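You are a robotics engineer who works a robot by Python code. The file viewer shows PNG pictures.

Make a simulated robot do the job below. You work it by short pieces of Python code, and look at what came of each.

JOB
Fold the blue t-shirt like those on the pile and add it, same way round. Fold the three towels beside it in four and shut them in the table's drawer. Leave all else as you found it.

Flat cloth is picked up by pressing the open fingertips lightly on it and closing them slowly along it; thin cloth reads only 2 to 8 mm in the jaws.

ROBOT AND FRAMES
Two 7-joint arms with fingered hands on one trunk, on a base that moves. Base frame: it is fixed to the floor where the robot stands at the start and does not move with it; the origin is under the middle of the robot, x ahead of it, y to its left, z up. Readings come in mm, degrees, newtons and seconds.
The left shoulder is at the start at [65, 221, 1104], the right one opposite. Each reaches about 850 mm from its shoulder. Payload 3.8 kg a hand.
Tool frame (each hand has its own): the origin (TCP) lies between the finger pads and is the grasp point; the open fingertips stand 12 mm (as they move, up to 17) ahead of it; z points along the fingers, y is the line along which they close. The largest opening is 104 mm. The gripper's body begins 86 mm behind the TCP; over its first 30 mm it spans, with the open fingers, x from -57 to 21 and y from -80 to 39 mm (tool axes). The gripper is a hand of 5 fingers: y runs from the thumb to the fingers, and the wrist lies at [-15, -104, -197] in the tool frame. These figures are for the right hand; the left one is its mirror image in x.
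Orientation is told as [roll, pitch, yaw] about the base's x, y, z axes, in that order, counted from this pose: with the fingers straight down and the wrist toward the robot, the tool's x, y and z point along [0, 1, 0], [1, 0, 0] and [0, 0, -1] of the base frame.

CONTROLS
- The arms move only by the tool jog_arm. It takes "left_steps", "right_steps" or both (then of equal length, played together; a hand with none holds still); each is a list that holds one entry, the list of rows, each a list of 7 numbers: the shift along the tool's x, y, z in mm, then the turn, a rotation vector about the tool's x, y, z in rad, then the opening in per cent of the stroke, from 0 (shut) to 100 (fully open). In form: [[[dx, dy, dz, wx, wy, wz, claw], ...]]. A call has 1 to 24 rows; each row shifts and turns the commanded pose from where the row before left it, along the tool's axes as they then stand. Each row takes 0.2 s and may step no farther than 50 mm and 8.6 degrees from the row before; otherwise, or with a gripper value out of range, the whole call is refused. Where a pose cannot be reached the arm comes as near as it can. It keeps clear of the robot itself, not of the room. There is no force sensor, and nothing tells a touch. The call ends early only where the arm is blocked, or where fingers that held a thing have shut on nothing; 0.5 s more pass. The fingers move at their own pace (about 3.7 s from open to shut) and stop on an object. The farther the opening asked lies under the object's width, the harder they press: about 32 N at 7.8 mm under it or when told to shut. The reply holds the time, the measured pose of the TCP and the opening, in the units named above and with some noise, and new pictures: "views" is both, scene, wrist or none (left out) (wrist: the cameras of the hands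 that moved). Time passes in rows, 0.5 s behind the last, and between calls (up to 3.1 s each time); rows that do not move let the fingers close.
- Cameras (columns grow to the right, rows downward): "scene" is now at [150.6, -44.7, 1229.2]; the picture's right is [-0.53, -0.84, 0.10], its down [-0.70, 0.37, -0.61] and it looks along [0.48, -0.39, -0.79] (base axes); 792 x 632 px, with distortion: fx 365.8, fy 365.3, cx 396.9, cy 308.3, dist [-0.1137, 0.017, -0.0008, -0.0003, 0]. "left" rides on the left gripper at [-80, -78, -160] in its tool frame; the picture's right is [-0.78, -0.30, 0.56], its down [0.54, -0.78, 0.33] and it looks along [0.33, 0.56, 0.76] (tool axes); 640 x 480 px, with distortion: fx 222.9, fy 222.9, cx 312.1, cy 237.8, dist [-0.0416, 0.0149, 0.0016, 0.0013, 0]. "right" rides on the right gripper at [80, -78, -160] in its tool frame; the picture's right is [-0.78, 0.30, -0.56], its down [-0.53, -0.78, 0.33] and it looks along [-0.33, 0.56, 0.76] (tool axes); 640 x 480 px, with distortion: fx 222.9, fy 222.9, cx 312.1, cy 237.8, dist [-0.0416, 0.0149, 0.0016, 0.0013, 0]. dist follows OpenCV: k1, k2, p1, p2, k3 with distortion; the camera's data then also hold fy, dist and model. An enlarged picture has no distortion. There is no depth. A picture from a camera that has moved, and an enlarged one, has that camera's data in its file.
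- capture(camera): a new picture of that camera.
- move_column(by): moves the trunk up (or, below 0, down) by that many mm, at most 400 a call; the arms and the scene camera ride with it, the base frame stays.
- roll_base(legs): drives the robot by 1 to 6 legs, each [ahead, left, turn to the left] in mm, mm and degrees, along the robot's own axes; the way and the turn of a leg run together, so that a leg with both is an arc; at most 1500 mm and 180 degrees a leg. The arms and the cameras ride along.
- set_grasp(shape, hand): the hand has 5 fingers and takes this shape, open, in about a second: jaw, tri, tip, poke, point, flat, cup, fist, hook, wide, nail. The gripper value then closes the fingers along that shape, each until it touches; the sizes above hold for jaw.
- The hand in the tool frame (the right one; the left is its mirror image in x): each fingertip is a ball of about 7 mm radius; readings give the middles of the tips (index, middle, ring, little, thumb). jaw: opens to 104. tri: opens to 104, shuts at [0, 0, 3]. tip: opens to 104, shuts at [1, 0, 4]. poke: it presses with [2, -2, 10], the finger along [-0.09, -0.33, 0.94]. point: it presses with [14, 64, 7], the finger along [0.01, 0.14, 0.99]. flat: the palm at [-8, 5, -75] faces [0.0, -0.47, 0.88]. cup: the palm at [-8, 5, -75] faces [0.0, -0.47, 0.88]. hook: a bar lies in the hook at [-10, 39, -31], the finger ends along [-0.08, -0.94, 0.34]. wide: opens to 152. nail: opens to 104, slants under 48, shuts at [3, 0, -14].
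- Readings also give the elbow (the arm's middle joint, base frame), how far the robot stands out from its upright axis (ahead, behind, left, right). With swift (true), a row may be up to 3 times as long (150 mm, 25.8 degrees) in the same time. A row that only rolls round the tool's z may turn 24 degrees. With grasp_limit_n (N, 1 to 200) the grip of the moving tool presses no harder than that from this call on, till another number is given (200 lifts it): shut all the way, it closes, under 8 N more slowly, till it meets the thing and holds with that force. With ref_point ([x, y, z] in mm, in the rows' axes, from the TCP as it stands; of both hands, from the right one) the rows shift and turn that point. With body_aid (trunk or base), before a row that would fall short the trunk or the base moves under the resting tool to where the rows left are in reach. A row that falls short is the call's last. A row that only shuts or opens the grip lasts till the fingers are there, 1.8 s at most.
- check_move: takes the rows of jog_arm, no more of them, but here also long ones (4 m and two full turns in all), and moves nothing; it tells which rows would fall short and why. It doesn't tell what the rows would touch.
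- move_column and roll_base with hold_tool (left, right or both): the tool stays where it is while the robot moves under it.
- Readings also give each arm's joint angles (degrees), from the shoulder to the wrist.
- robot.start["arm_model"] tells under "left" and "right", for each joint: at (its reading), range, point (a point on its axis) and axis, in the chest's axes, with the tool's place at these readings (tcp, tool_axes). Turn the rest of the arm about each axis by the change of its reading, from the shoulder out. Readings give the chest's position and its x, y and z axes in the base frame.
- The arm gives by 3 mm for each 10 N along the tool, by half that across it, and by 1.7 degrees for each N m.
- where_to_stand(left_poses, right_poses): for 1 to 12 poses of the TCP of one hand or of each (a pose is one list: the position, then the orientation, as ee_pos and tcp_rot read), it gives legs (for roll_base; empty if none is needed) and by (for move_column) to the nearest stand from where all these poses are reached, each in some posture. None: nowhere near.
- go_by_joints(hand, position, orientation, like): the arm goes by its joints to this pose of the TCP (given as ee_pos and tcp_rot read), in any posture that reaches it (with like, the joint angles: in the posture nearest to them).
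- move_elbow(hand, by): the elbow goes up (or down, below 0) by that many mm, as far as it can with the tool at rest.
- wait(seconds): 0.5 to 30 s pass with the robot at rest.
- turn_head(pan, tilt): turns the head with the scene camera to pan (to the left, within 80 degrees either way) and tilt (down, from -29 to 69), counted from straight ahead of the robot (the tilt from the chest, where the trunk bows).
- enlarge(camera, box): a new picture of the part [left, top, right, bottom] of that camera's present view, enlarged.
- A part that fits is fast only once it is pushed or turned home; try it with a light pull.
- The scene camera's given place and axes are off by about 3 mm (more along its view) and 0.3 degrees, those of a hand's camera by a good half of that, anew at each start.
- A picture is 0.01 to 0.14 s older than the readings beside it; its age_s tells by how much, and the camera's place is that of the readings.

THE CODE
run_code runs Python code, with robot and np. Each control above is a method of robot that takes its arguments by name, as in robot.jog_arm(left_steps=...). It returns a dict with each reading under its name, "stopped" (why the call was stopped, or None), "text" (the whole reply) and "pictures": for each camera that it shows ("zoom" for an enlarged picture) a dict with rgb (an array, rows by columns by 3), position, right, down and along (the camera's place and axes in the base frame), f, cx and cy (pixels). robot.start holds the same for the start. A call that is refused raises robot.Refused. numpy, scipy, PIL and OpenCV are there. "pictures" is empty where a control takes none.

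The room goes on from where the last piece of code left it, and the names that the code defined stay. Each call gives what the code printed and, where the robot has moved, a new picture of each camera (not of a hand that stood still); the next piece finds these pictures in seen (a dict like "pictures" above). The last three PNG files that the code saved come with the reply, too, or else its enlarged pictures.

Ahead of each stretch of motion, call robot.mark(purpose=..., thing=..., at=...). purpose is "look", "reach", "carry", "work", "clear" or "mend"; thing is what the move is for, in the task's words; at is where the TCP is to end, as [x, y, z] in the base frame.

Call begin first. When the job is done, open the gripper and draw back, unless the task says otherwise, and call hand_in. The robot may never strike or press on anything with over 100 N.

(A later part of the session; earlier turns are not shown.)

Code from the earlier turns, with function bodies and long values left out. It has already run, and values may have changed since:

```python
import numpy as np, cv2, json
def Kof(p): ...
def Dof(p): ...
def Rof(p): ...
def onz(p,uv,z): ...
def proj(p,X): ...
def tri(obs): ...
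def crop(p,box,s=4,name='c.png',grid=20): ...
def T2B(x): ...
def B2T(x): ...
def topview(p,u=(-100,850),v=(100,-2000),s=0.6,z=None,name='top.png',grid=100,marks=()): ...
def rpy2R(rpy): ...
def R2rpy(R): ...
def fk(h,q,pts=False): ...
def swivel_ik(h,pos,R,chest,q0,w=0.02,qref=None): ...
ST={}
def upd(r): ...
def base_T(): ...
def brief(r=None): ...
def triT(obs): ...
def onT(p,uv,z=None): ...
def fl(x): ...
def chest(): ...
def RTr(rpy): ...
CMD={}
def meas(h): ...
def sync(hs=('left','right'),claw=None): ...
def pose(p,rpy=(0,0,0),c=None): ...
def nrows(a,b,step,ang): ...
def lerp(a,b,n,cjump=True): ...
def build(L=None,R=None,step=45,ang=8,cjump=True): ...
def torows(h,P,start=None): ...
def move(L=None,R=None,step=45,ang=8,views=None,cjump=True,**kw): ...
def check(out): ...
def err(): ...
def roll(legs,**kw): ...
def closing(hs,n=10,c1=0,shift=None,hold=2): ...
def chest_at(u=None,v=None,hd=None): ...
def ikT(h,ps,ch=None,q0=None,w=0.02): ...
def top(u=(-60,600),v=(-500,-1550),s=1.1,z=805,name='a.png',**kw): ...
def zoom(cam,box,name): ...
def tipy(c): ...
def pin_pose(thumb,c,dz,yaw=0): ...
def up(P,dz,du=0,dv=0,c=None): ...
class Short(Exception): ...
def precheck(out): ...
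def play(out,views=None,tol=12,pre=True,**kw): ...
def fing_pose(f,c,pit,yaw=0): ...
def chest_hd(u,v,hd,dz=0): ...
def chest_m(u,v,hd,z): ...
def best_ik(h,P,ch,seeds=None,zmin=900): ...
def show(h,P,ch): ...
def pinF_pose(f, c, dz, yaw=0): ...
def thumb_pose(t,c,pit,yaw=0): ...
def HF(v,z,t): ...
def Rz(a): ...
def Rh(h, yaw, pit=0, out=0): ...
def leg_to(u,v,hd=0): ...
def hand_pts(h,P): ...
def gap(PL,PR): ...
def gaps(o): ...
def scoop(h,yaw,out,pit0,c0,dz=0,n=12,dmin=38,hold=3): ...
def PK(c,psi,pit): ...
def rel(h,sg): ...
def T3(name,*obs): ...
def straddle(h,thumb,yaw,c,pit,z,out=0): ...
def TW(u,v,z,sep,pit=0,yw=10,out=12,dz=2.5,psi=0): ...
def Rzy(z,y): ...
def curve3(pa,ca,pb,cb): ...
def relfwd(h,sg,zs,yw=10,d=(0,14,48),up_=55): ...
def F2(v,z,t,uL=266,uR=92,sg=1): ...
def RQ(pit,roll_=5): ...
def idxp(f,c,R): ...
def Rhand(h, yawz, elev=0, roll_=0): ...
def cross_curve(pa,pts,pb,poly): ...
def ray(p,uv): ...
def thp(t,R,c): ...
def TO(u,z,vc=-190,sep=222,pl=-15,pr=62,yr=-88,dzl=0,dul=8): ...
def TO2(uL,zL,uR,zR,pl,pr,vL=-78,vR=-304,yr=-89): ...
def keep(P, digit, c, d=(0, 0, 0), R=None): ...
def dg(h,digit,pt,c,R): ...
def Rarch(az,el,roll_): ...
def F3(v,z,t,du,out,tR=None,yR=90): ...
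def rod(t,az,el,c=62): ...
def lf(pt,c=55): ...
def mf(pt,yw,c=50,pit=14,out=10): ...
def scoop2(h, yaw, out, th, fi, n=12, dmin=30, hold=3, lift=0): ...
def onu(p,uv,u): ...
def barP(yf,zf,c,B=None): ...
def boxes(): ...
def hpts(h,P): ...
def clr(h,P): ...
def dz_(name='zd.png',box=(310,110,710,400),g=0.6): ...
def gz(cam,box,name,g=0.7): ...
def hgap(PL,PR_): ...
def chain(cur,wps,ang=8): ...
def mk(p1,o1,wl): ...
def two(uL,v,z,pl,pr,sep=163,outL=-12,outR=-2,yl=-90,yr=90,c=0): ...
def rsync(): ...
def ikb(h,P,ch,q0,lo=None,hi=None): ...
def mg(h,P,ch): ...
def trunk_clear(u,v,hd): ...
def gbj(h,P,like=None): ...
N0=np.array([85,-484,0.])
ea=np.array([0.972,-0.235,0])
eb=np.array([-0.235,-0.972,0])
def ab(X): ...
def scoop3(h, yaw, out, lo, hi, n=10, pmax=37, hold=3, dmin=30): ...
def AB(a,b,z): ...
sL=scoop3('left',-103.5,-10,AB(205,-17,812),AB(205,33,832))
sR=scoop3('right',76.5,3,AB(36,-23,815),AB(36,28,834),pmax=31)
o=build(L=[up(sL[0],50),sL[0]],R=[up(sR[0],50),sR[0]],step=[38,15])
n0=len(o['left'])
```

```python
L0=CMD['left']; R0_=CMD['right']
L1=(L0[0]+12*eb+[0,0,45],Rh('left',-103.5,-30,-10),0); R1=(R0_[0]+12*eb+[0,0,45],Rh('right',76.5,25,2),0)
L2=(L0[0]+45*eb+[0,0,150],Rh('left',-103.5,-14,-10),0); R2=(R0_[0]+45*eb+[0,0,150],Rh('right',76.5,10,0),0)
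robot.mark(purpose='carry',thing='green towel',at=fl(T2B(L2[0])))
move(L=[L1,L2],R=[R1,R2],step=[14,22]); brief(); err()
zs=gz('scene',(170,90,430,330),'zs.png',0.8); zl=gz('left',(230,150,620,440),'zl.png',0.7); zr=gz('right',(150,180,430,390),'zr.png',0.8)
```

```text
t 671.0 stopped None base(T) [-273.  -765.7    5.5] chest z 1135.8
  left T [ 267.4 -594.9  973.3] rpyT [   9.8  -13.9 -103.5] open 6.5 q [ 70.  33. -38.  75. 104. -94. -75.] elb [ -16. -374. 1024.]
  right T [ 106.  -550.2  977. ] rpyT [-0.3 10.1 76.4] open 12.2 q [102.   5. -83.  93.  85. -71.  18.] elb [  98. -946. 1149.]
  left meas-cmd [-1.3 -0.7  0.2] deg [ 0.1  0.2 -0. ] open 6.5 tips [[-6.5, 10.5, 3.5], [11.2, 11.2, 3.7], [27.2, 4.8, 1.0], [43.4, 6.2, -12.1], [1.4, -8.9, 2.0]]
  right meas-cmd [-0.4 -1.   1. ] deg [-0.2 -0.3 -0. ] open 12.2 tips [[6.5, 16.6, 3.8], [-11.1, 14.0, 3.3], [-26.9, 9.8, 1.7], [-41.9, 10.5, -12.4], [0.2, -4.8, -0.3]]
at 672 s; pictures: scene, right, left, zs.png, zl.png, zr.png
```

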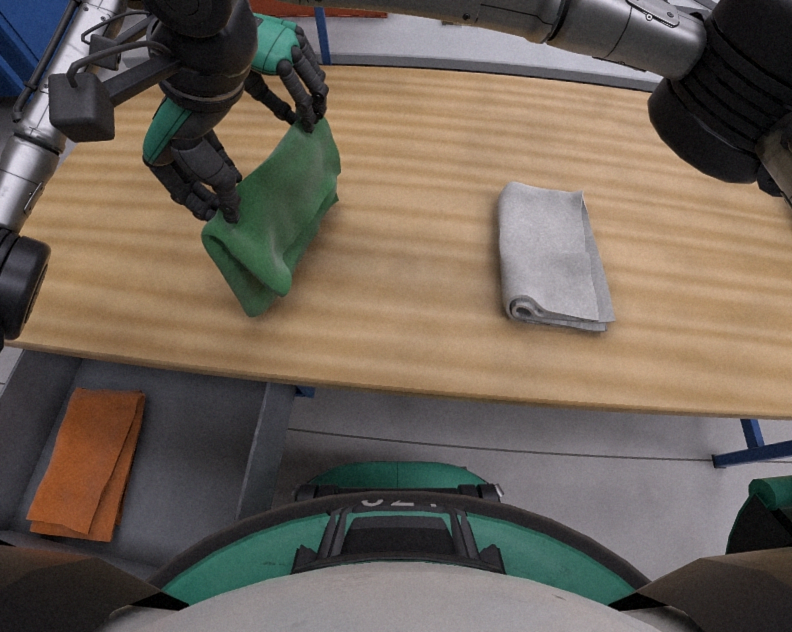

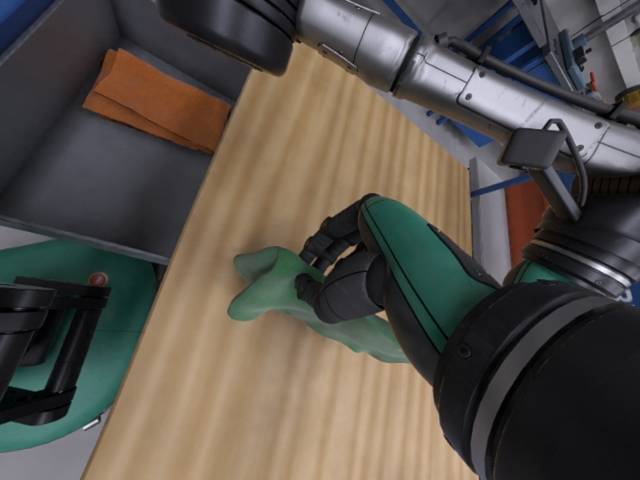

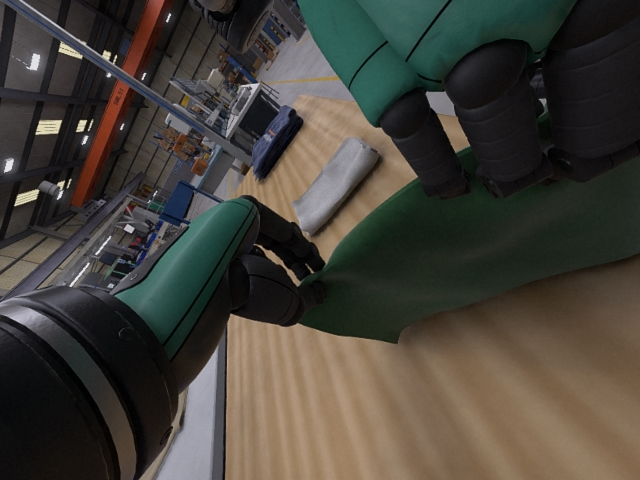

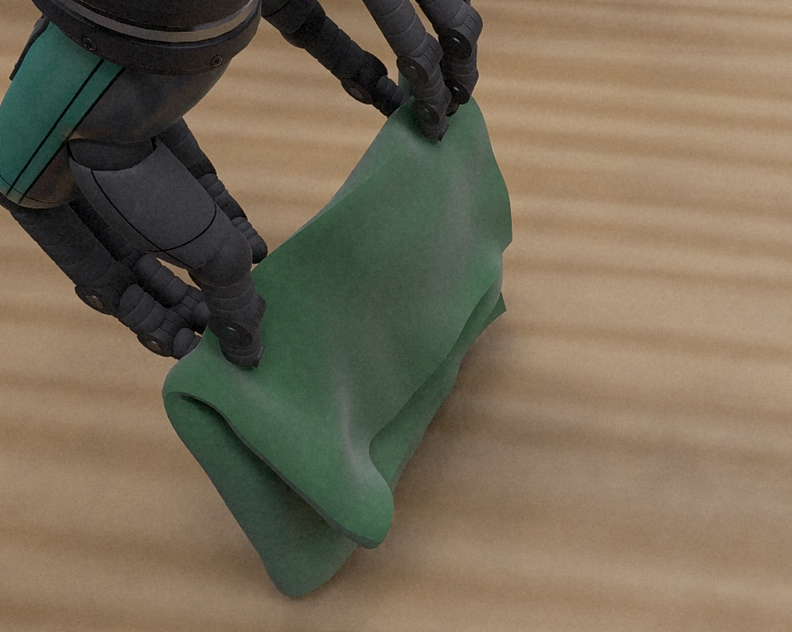

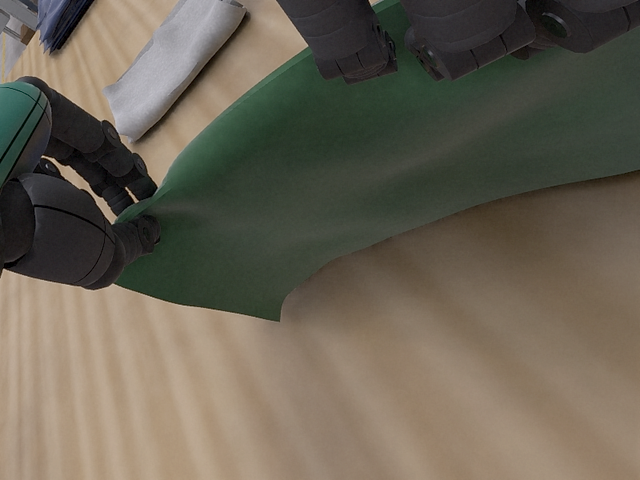

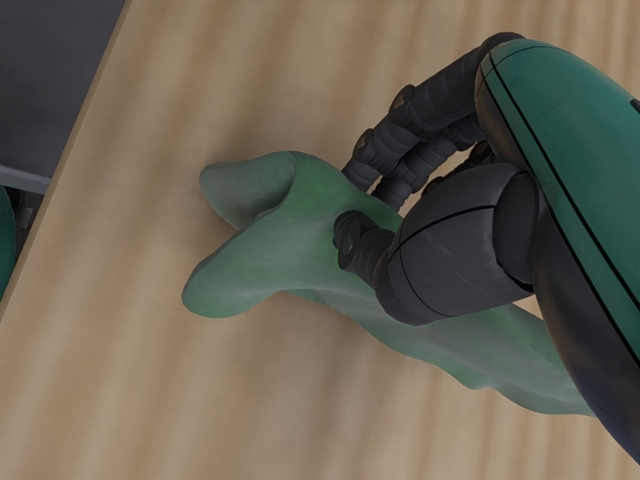

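```python
sepG=float(np.linalg.norm(CMD['left'][0]-CMD['right'][0])); print(sepG)
def twoG(uL,v,z,pl,pr): return two(uL,v,z,pl,pr,sep=sepG,outL=-12,outR=0)
WG=[twoG(-72,-505,840,-12,8),twoG(-70,-505,785,-14,10),twoG(-68,-470,765,-16,12),twoG(-66,-415,730,-22,16),twoG(-65,-378,690,-24,18),twoG(-65,-355,650,-25,20)]
qL=ST['left_joint angles']; qR=ST['right_joint angles']
for st in [(-600,-630,8),(-580,-640,12),(-620,-560,5),(-570,-680,14),(-600,-590,14)]:
    ch=chest_m(*st,1135)
    print(st,trunk_clear(*st),'L',[ikb('left',w[0],ch,qL)[0] for w in WG],'R',[ikb('right',w[1],ch,qR)[0] for w in WG],ikb('right',WG[-1][1],ch,qR)[1])
print([clr('left',w[0]) for w in WG],[clr('right',w[1]) for w in WG],[hgap(*w) for w in WG])
```

```text
168.3298451757232
(-600, -630, 8) 126 L [47, 49, 46, 41, 35, -32] R [32, 36, 40, 25, 14, 2] [ 64. -21. -90.  43.  62. -58. -16.]
(-580, -640, 12) 119 L [46, 48, 44, 40, 35, -32] R [26, 31, 40, 28, 18, 8] [ 63. -15. -90.  51.  59. -60.  -9.]
(-620, -560, 5) 118 L [50, 49, 50, 48, 42, 19] R [28, 33, 40, 34, 24, 15] [ 64.  -8. -89.  59.  61. -61. -16.]
(-570, -680, 14) 122 L [43, 44, 41, 37, 25, -79] R [30, 35, 37, 23, 11, -13] [ 64. -23. -90.  39.  61. -57. -10.]
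(-600, -590, 14) 125 L [45, 43, 44, 43, 31, -50] R [21, 25, 33, 41, 30, 22] [ 64.  -1. -89.  67.  57. -61.  -6.]
[(48, 'table', 3), (16, 'table', 4), (14, 'table', 4), (16, 'table', 11), (15, 'table', 11), (31, 'apron', 11)] [(84, 'front', 1), (43, 'front', 1), (38, 'front', 1), (40, 'front', 1), (40, 'front', 6), (32, 'front', 12)] [40, 40, 40, 42, 43, 42]
at 672 s; pictures: none, as the robot has not moved
```

```python
robot.mark(purpose='carry',thing='green towel',at=fl(T2B([-50,-430,995])))
move(L=[up(CMD['left'],22)],R=[up(CMD['right'],22)],step=22)
def legs_via(pts):
    bu,bv,bh=base_T(); out=[]
    for u,v,hd in pts:
        th=np.radians(hd-bh); d=Rz(-bh-(hd-bh)/2)@[u-bu,v-bv,0]/np.sinc(th/2/np.pi); out.append([float(d[0]),float(d[1]),float(hd-bh)]); bu,bv,bh=u,v,hd
    return out
r=roll(legs_via([(-545,-766,5.5),(-590,-570,5.5)])); rsync(); brief(); err()
zs=gz('scene',(170,90,430,330),'zs.png',0.8); zl=gz('left',(230,150,620,440),'zl.png',0.7)
```

```text
t 677.1 stopped None base(T) [-593.5 -572.3    5.2] chest z 1135.6
  left T [ -51.5 -407.9  995.1] rpyT [   9.8  -14.  -103.9] open 5.4 q [ 72.  32. -37.  75. 104. -96. -73.] elb [-329. -187. 1033.]
  right T [-212.6 -362.2  998.2] rpyT [ 0.   9.8 76.2] open 10.9 q [104.   5. -81.  92.  87. -73.  18.] elb [-224. -757. 1157.]
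  left meas-cmd [0. 0. 0.] deg [0. 0. 0.] open 5.4 tips [[-6.5, 10.5, 3.5], [11.2, 11.2, 3.7], [28.2, 4.2, 1.0], [43.2, 6.7, -11.8], [1.4, -8.9, 2.0]]
  right meas-cmd [0. 0. 0.] deg [0. 0. 0.] open 10.9 tips [[5.8, 14.7, 4.8], [-11.4, 13.5, 4.7], [-28.2, 9.1, 1.1], [-42.6, 9.3, -12.0], [0.9, -4.3, 0.1]]
at 678 s; pictures: scene, right, left, zs.png, zl.png
```

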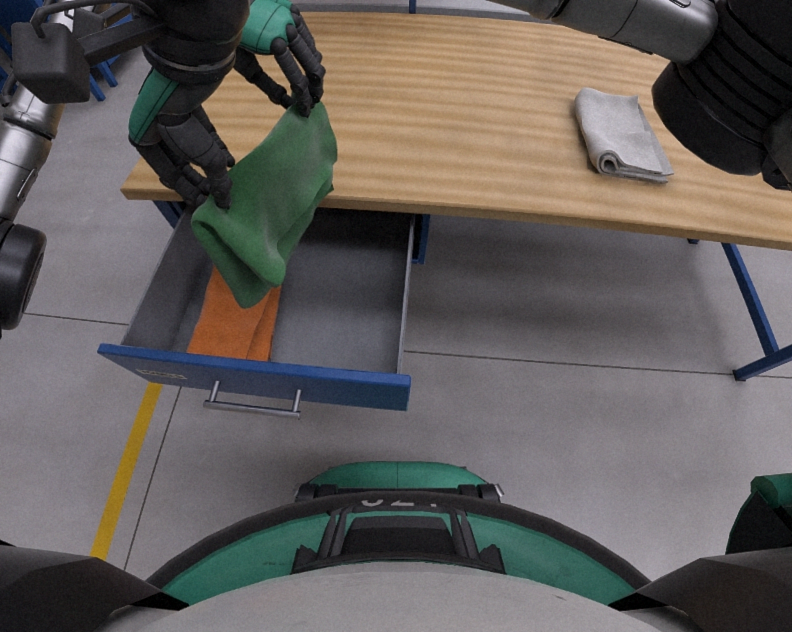

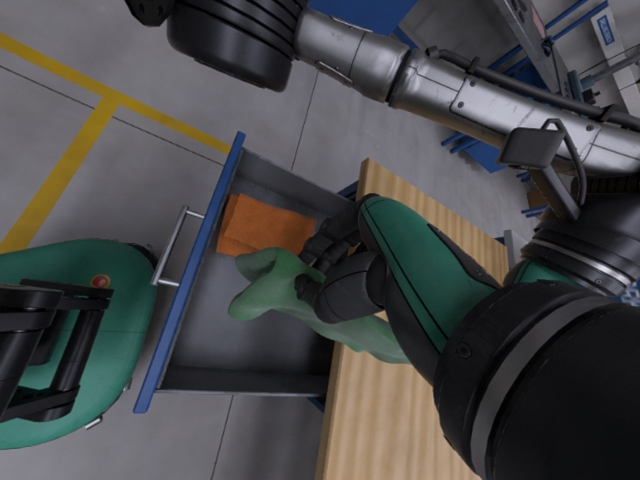

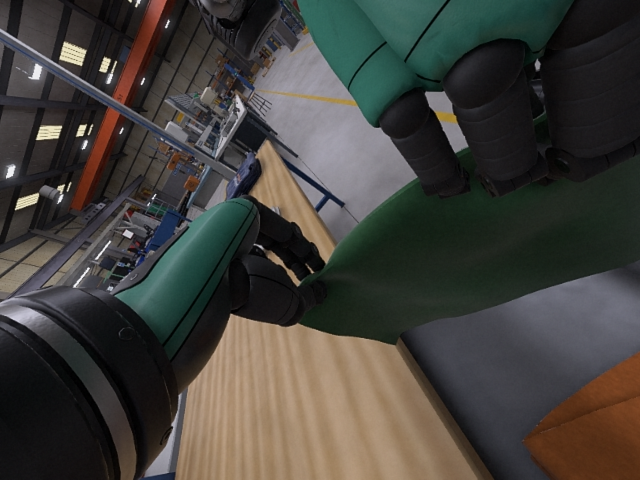

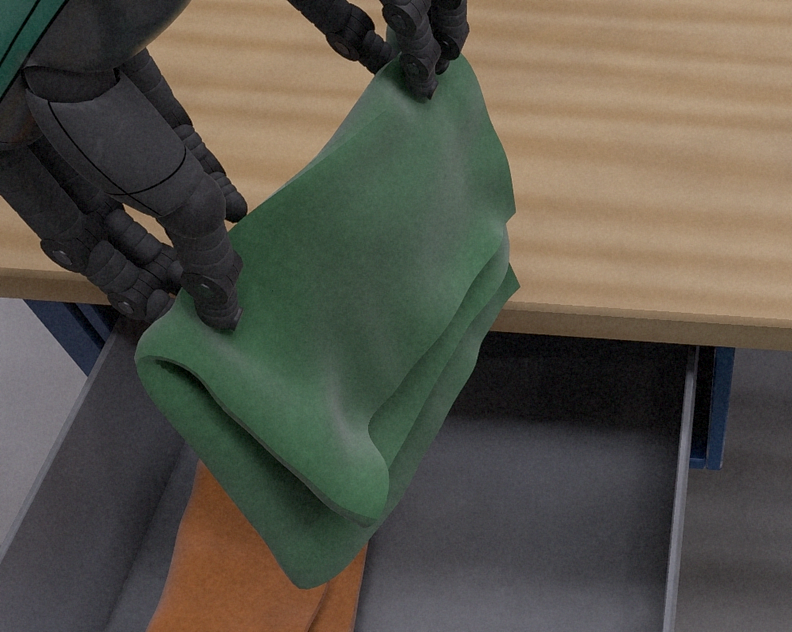

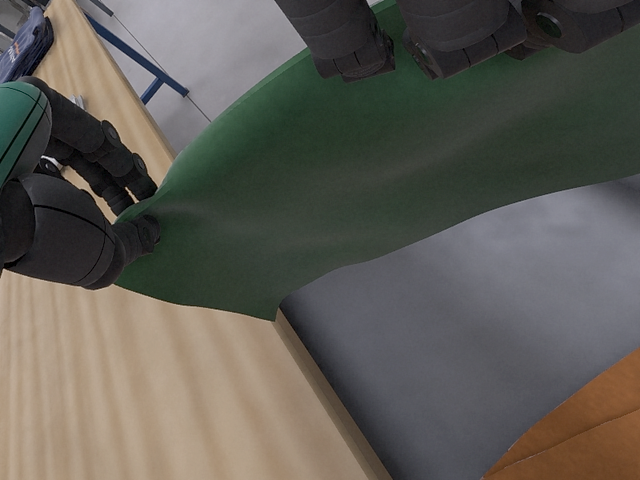

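```python
print('edge',onT(zs,(650,313),805).round(),'rwall top',onT(zs,(692,370),733).round(),onT(zs,(671,620),733).round())
sc0=seen['scene']; print('front top R',onT(sc0,(409,376),752).round())
o=build(L=[twoG(-72,-460,935,-13,9)[0]]+[w[0] for w in WG],R=[twoG(-72,-460,935,-13,9)[1]]+[w[1] for w in WG],step=[25,28,20,14,14,14,12])
ok,t=precheck(o); print(len(o['left']),ok,t[:200]); print([round(np.linalg.norm(a[0]-b[0])) for a,b in zip(o['left'],o['right'])][:8])
if ok:
    robot.mark(purpose='carry',thing='green towel',at=fl(T2B(WG[-1][0][0])))
    w0=twoG(-72,-460,935,-13,9); w1=twoG(-70,-503,795,-14,10)
    move(L=[w0[0],WG[0][0],w1[0]],R=[w0[1],WG[0][1],w1[1]],step=[25,28,18]); brief()
    zs=gz('scene',(250,150,490,390),'zs.png',0.6); zl=gz('left',(230,150,620,440),'zl.png',0.55); zr=gz('right',(150,180,430,390),'zr.png',0.6)
```

```text
edge [  -8. -518.  805.] rwall top [   9. -548.  733.] [-202. -549.  733.]
front top R [-288. -563.  752.]
28 True every row is in reach
left fingertips at the last pose, as now bent (base frame): [[380.0, -355.0, 650.0], [395.0, -360.0, 653.0], [413.0, -359.0, 657.0], [427.0, -358.0, 671.0], [393.0, -339.0, 645.0
[167, 166, 166, 167, 168, 168, 168, 168]
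t 684.1 stopped None base(T) [-593.5 -572.4    5.2] chest z 1135.6
  left T [ -71.5 -503.5  794.4] rpyT [ 11.9 -13.9 -90.2] open 5.4 q [ 47.  30. -44.  88.  86. -63. -69.] elb [-389. -204.  935.]
  right T [-236.9 -503.5  797.9] rpyT [-0.3  9.9 90.2] open 10.5 q [ 83.  32. -95. 116.  72. -57.  -0.] elb [-253. -898. 1055.]
at 685 s; pictures: scene, right, left, zs.png, zl.png, zr.png
```

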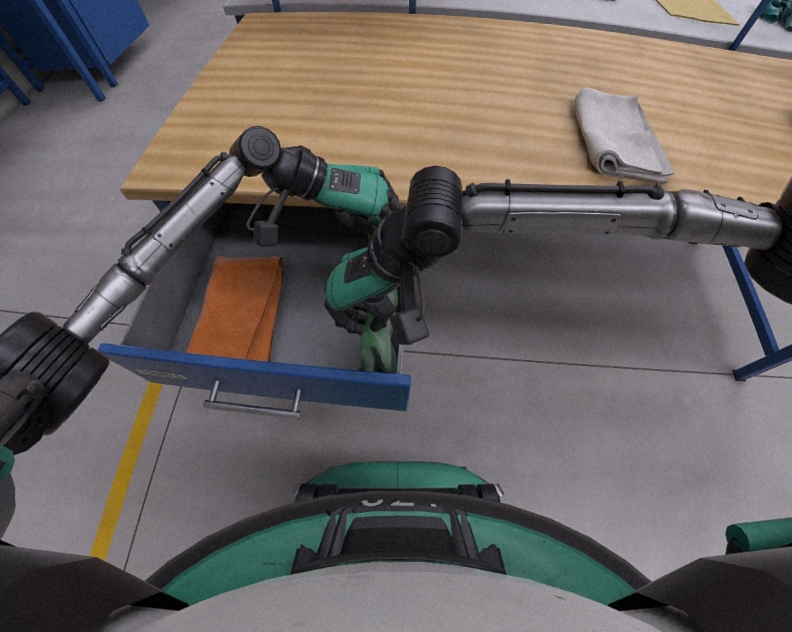

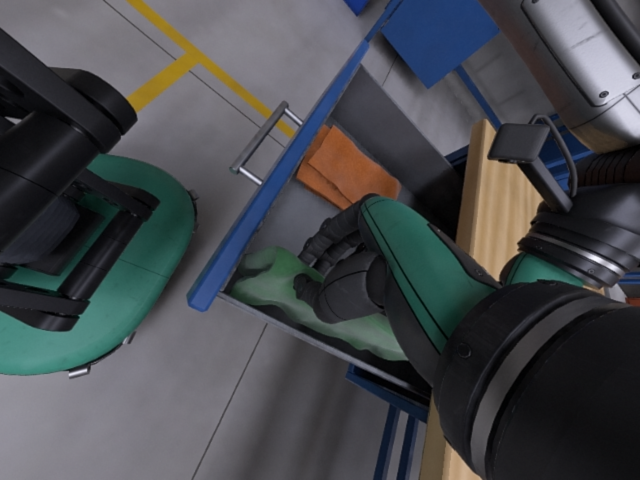

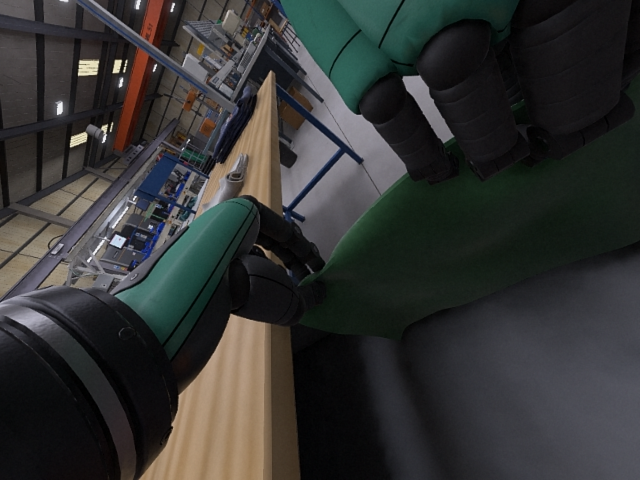

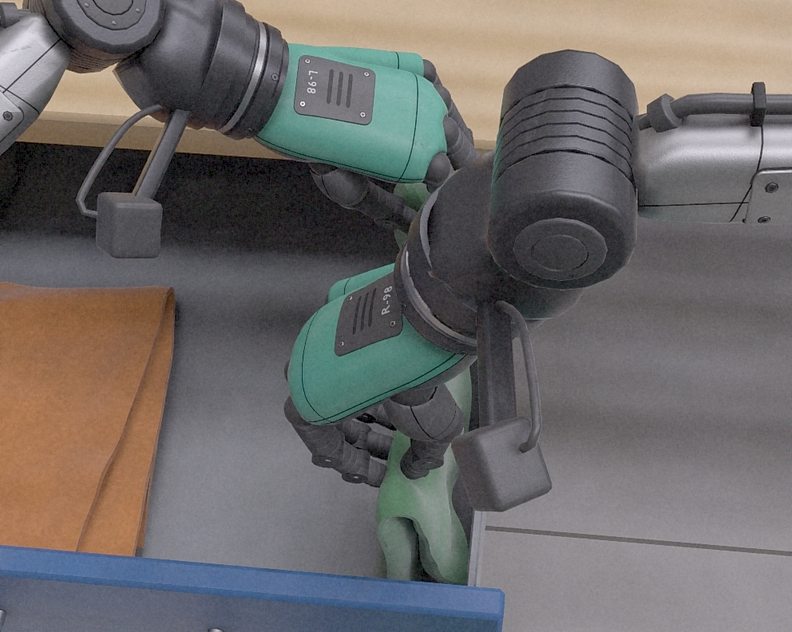

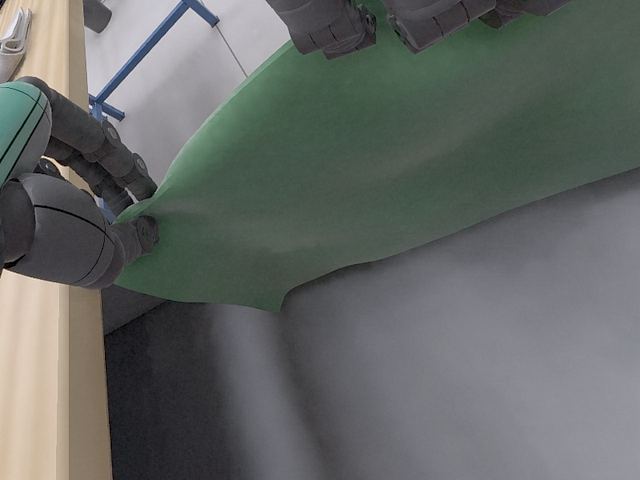

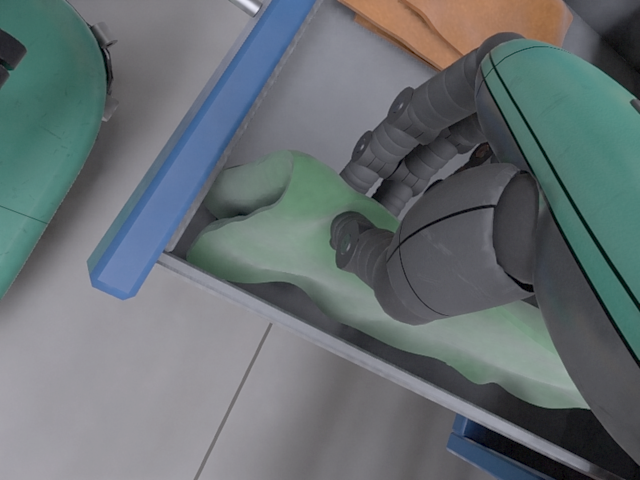

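```python
WG=[twoG(-68,-470,778,-16,12),twoG(-66,-415,735,-22,16),twoG(-65,-378,692,-24,18),twoG(-65,-355,650,-25,20)]
move(L=[w[0] for w in WG[:2]],R=[w[1] for w in WG[:2]],step=[13,14]); brief()
zs=gz('scene',(220,170,460,400),'zs.png',0.6); zl=gz('left',(230,150,620,440),'zl.png',0.55); zr=gz('right',(150,180,450,405),'zr.png',0.6)
```

```text
t 687.9 stopped None base(T) [-593.5 -572.4    5.2] chest z 1135.6
  left T [ -66.9 -414.7  734.5] rpyT [ 12.2 -22.1 -89.9] open 5.4 q [ 40.  33. -36.  73. 102. -67. -94.] elb [-416. -191.  924.]
  right T [-233.2 -415.6  737.7] rpyT [-0.1 16.1 89.9] open 9.2 q [ 79.  10. -98.  92.  68. -59.   1.] elb [-242. -784. 1023.]
at 689 s; pictures: scene, right, left, zs.png, zl.png, zr.png
```

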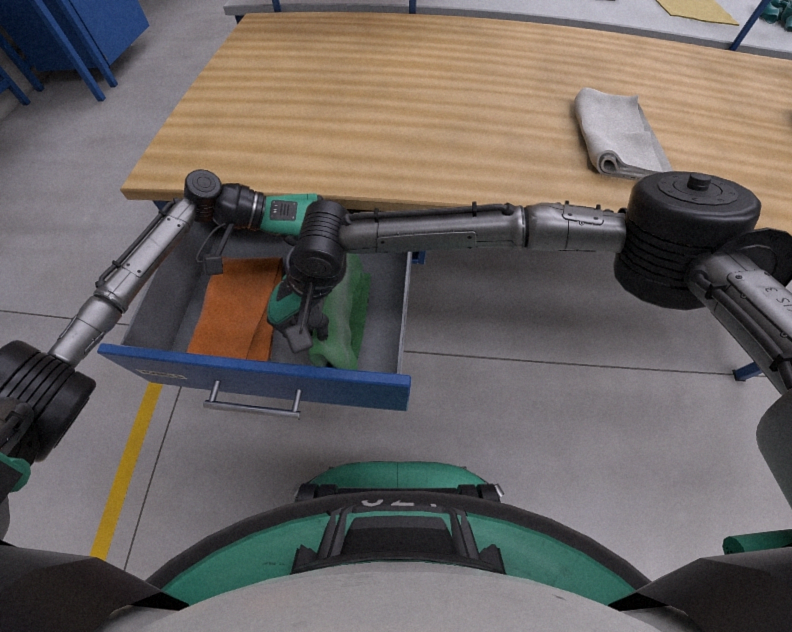

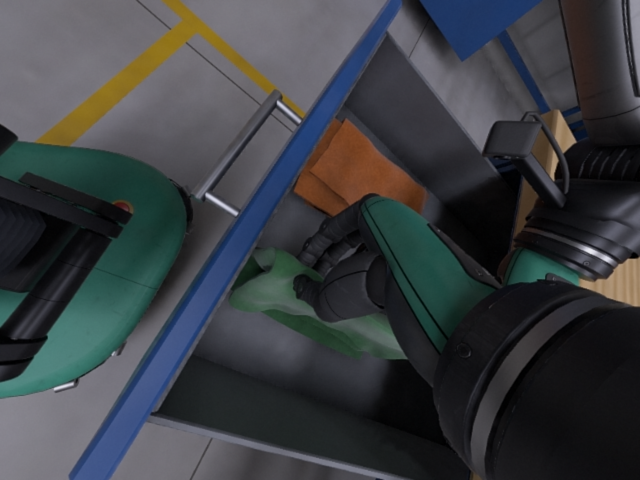

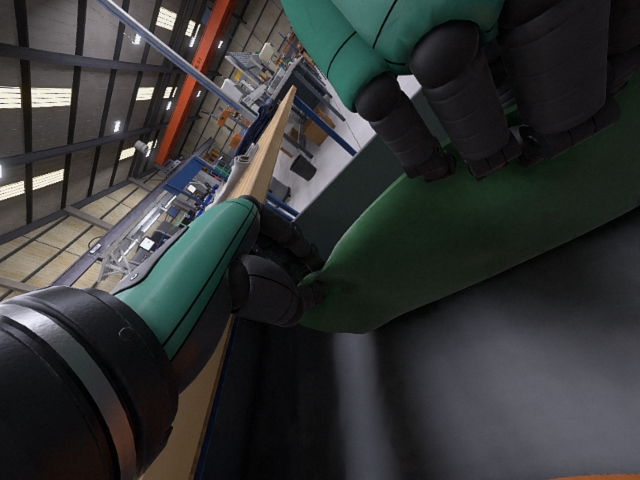

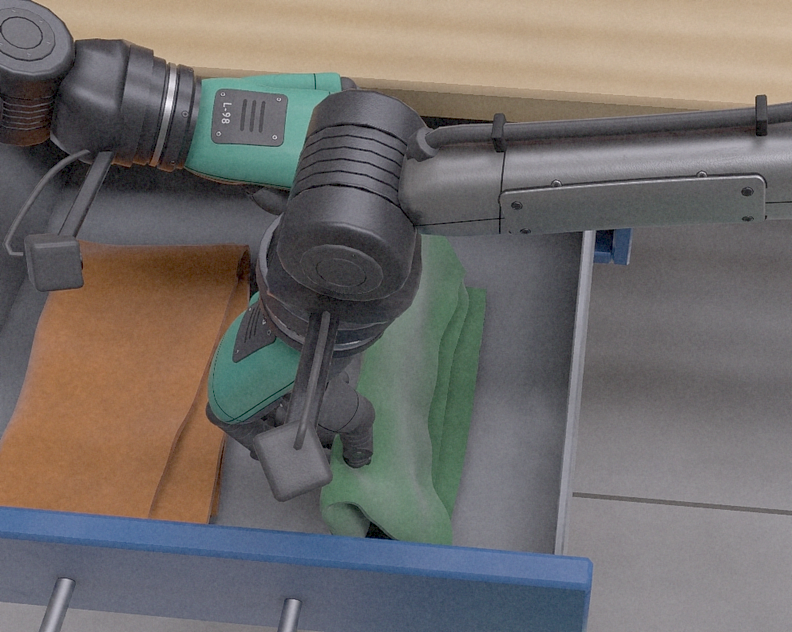

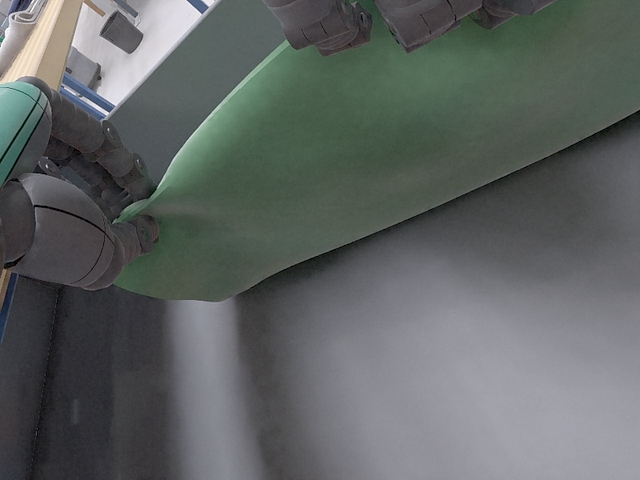

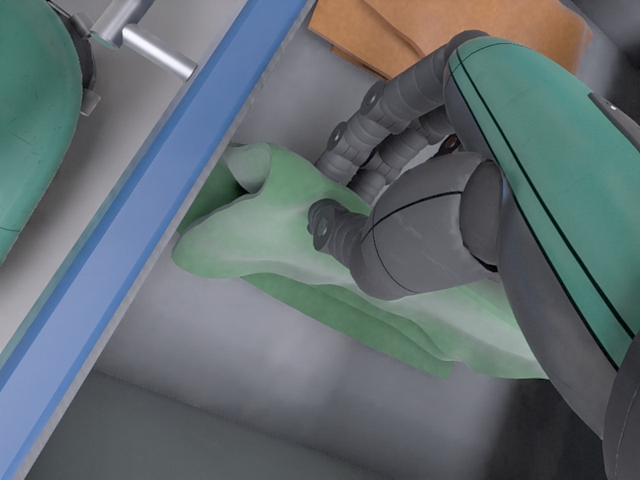

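```python
WG2=[twoG(-65,-378,703,-28,20),twoG(-65,-350,670,-30,22),twoG(-65,-348,650,-28,22)]
o=build(L=[w[0] for w in WG2],R=[w[1] for w in WG2],step=[13,12,10])
print([clr('left',P)[0] for P in o['left']],[clr('right',P)[0] for P in o['right']],min(hgap(a,b) for a,b in zip(o['left'],o['right'])))
play(o); brief(); err()
zs=gz('scene',(200,180,440,400),'zs.png',0.6); zl=gz('left',(230,150,620,440),'zl.png',0.55); zr=gz('right',(150,180,470,420),'zr.png',0.6)
```

```text
[15, 15, 15, 14, 15, 17, 20, 25, 27, 27, 25] [40, 40, 40, 41, 40, 39, 36, 34, 32, 32, 32] 43
t 691.4 stopped None base(T) [-593.5 -572.4    5.2] chest z 1135.1
  left T [ -66.1 -347.   649.6] rpyT [ 11.7 -28.2 -89.6] open 5.4 q [  47.   24.  -32.   33.  109.  -79. -123.] elb [-376. -230.  929.]
  right T [-233.  -348.2  653.1] rpyT [ 0.1 22.1 90.2] open 8.8 q [ 64. -12. -93.  58.  61. -62. -11.] elb [-297. -676.  968.]
  left meas-cmd [-1.1  1.  -0.4] deg [-0.2  0.3  0.3] open 5.4 tips [[-6.2, 10.6, 4.5], [11.2, 11.2, 3.7], [28.2, 4.2, 1.0], [43.2, 6.7, -11.8], [2.1, -9.5, 2.0]]
  right meas-cmd [ 0.4 -0.2  0.1] deg [-0.1  0.1  0.2] open 8.8 tips [[6.3, 14.2, 4.0], [-12.5, 12.1, 4.4], [-28.9, 8.3, 0.2], [-42.9, 8.3, -12.2], [0.2, -5.9, 1.3]]
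at 691 s; pictures: scene, right, left, zs.png, zl.png, zr.png
```

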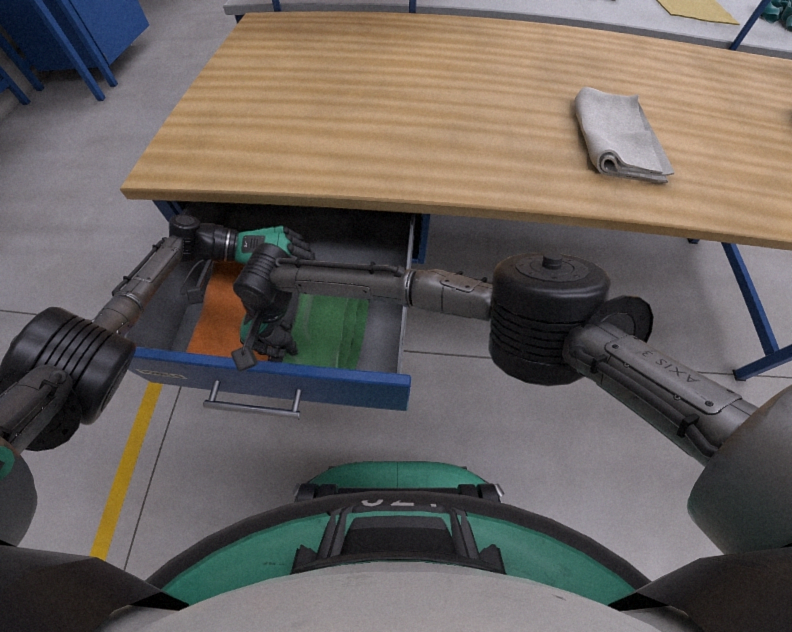

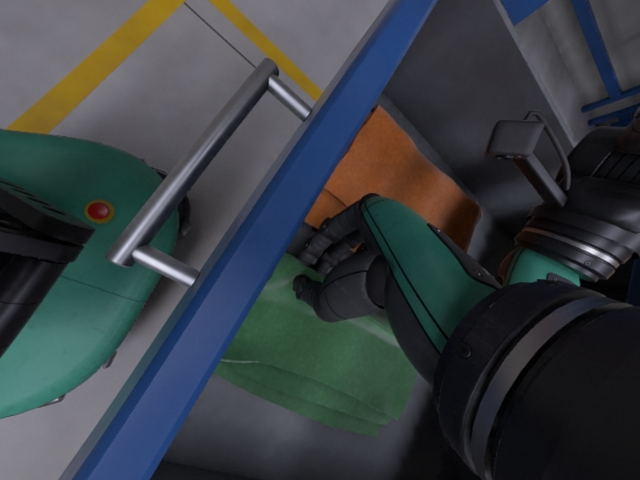

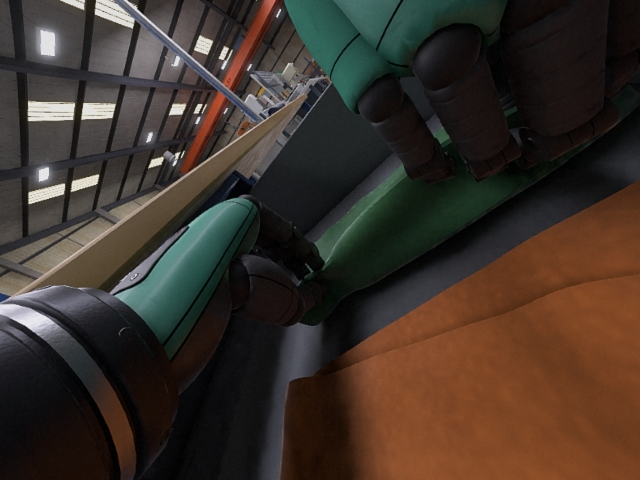

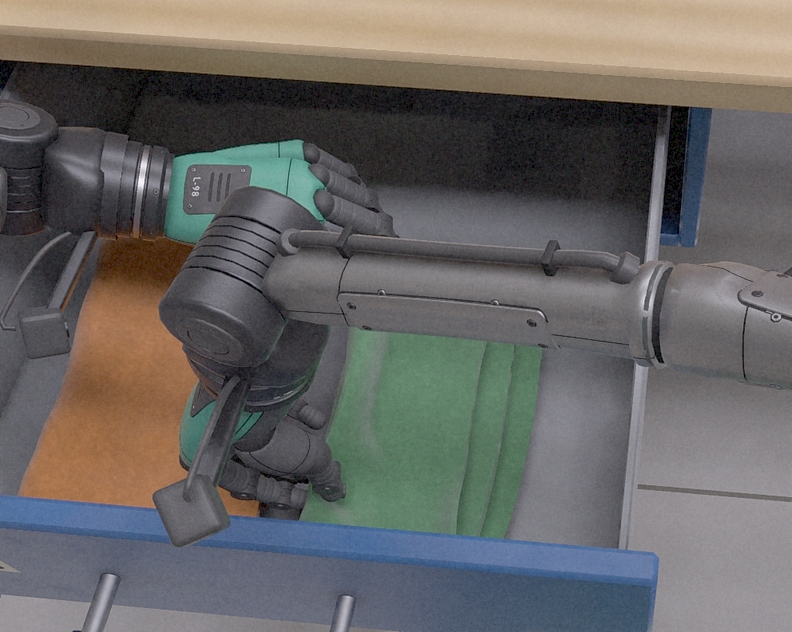

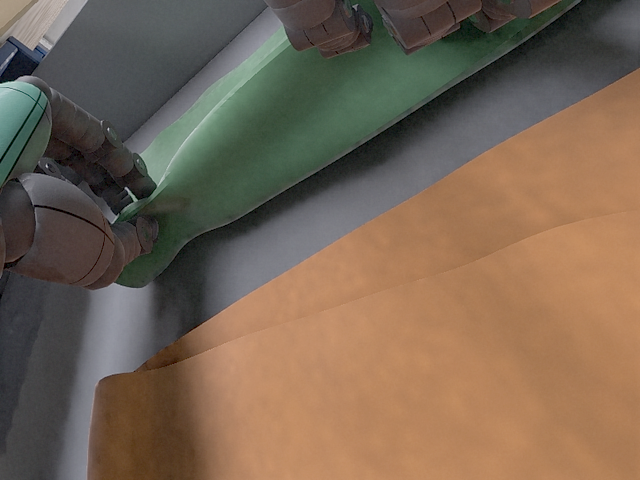

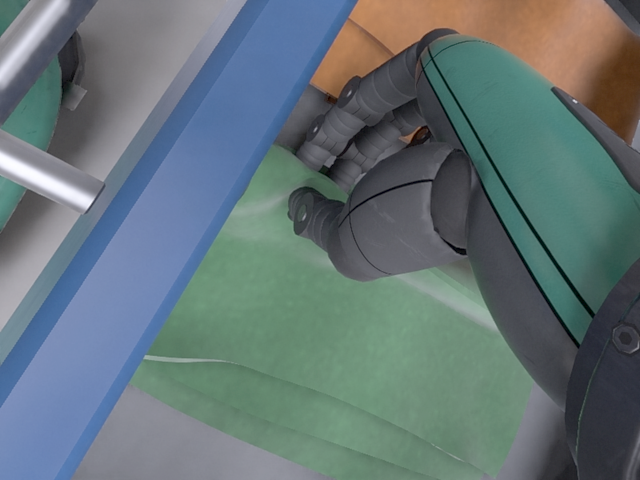

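```python
L0=CMD['left']; R0_=CMD['right']; n=9
o={'left':[(L0[0]+np.array([0,3,17])*k/n,L0[1],56*k/n) for k in range(1,n+1)],'right':[(R0_[0]+np.array([0,4,15])*k/n,R0_[1],56*k/n) for k in range(1,n+1)]}
for h in o: o[h]+=[o[h][-1]]
robot.mark(purpose='clear',thing='green towel',at=fl(T2B([-80,-400,930])))
play(o); brief()
zl=gz('left',(230,150,620,440),'zl.png',0.55); zr=gz('right',(150,180,470,420),'zr.png',0.6)
```

```text
t 694.5 stopped None base(T) [-593.5 -572.4    5.2] chest z 1135.2
  left T [ -64.6 -344.5  667.2] rpyT [ 11.9 -28.3 -89.7] open 57.5 q [  46.   26.  -32.   40.  110.  -79. -119.] elb [-385. -218.  927.]
  right T [-232.7 -344.1  666.6] rpyT [ 0.1 22.2 90. ] open 56.8 q [ 65. -13. -92.  59.  61. -64. -10.] elb [-294. -676.  972.]
at 695 s; pictures: scene, right, left, zl.png, zr.png
```

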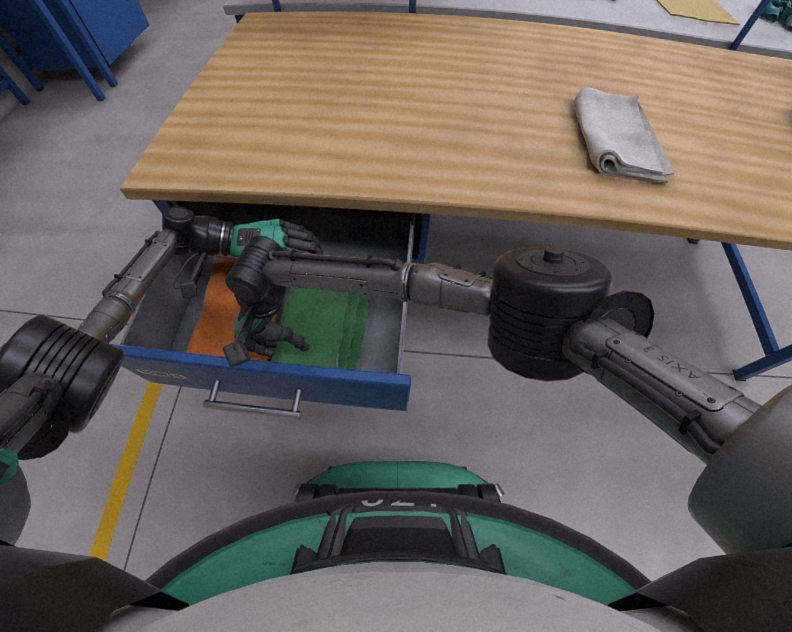

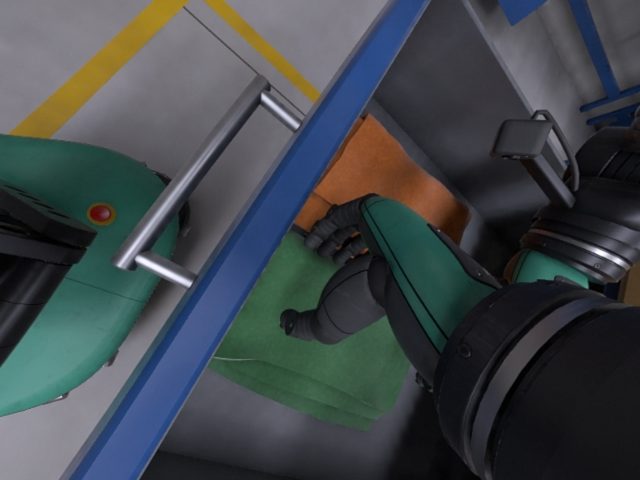

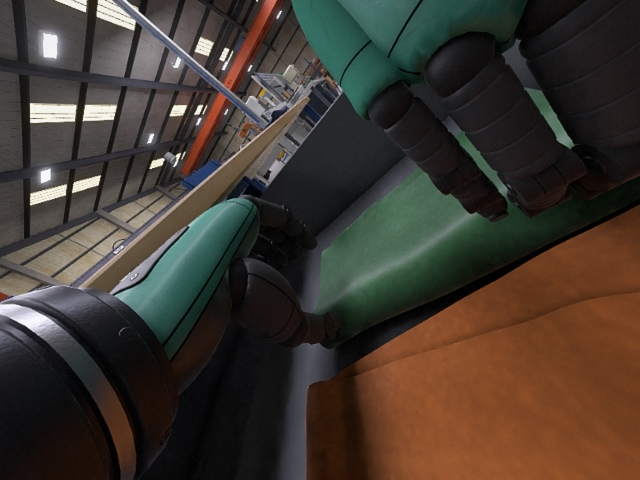

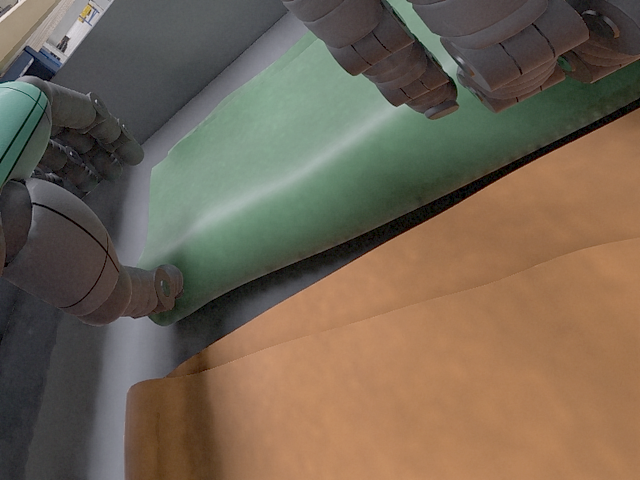

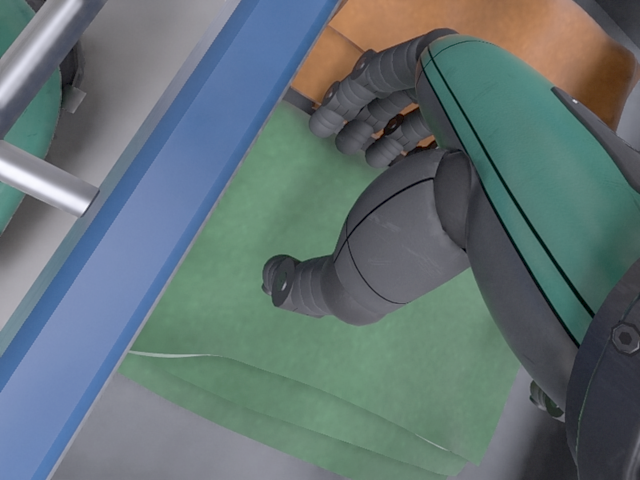

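```python
qL=ST['left_joint angles']; qR=ST['right_joint angles']
for st in [(-290,-790,0),(-265,-790,0),(-265,-830,0),(-290,-850,0)]:
    ch=chest_m(*st,1135); print(st,ikb('left',pose([318,-890,826],Rh('left',-91,-37,-10),0),ch,qL),ikb('right',pose([145,-890,826],Rh('right',90,31,3),0),ch,qR))
L0=CMD['left']; R0_=CMD['right']
L1=(L0[0]+[-6,-8,60],Rh('left',-90,-24,-12),56); R1=(R0_[0]+[0,-8,60],Rh('right',90,18,0),56)
L2=pose([-76,-440,850],Rh('left',-88,-20,-11),50); R2=pose([-238,-450,850],Rh('right',92,16,0),50)
L3=pose([-25,-575,935],Rh('left',-86,-20,-10),45); R3=pose([-195,-595,935],Rh('right',95,18,2),45)
o=build(L=[L1,L2,L3],R=[R1,R2,R3],step=[25,40,45])
ok,t=precheck(o); print(ok,t[:200],[clr('left',P)[0] for P in o['left']],[clr('right',P)[0] for P in o['right']],min(hgap(a,b) for a,b in zip(o['left'],o['right'])))
if ok:
    robot.mark(purpose='reach',thing='grey towel',at=fl(T2B(L3[0])))
    play(o); brief()
    zs=gz('scene',(160,210,430,400),'zs.png',0.6); zl=gz('left',(380,220,640,415),'zl.png',0.55); zr=gz('right',(150,40,400,230),'zr.png',0.6)
```

```text
(-290, -790, 0) (29, array([ 58.,   6., -42.,  50., 107., -57., -90.])) (38, array([ 94.,  37., -96., 103.,  88., -77., -22.]))
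(-265, -790, 0) (33, array([ 54.,  10., -43.,  61., 104., -55., -85.])) (35, array([ 94.,  39., -97., 109.,  86., -77., -19.]))
(-265, -830, 0) (37, array([ 51.,  14., -38.,  64., 103., -59., -85.])) (38, array([ 93.,  32., -96., 105.,  86., -77., -15.]))
(-290, -850, 0) (35, array([ 55.,  12., -36.,  55., 104., -63., -90.])) (37, array([ 92.,  27., -94.,  97.,  87., -78., -18.]))
True every row is in reach
left fingertips at the last pose, as now bent (base frame): [[323.0, -595.0, 944.0], [339.0, -600.0, 946.0], [355.0, -603.0, 953.0], [367.0, -605.0, 967.0], [351.0, -532.0, 920.0 [18, 18, 20, 18, 23, 42, 65, 69, 78, 92, 109] [39, 41, 41, 39, 42, 59, 84, 108, 131, 155, 177] 40
t 697.3 stopped None base(T) [-593.5 -572.3    5.2] chest z 1135.1
  left T [ -24.7 -573.9  936.2] rpyT [ 10.1 -19.8 -86. ] open 46.9 q [ 64.  21. -46.  83.  88. -66. -52.] elb [-321. -244.  985.]
  right T [-194.9 -593.8  934.5] rpyT [ 2.1 17.9 95. ] open 46.9 q [ 82.  40. -67. 116.  90. -88. -16.] elb [-267. -934. 1066.]
at 697 s; pictures: scene, right, left, zs.png, zl.png, zr.png
```

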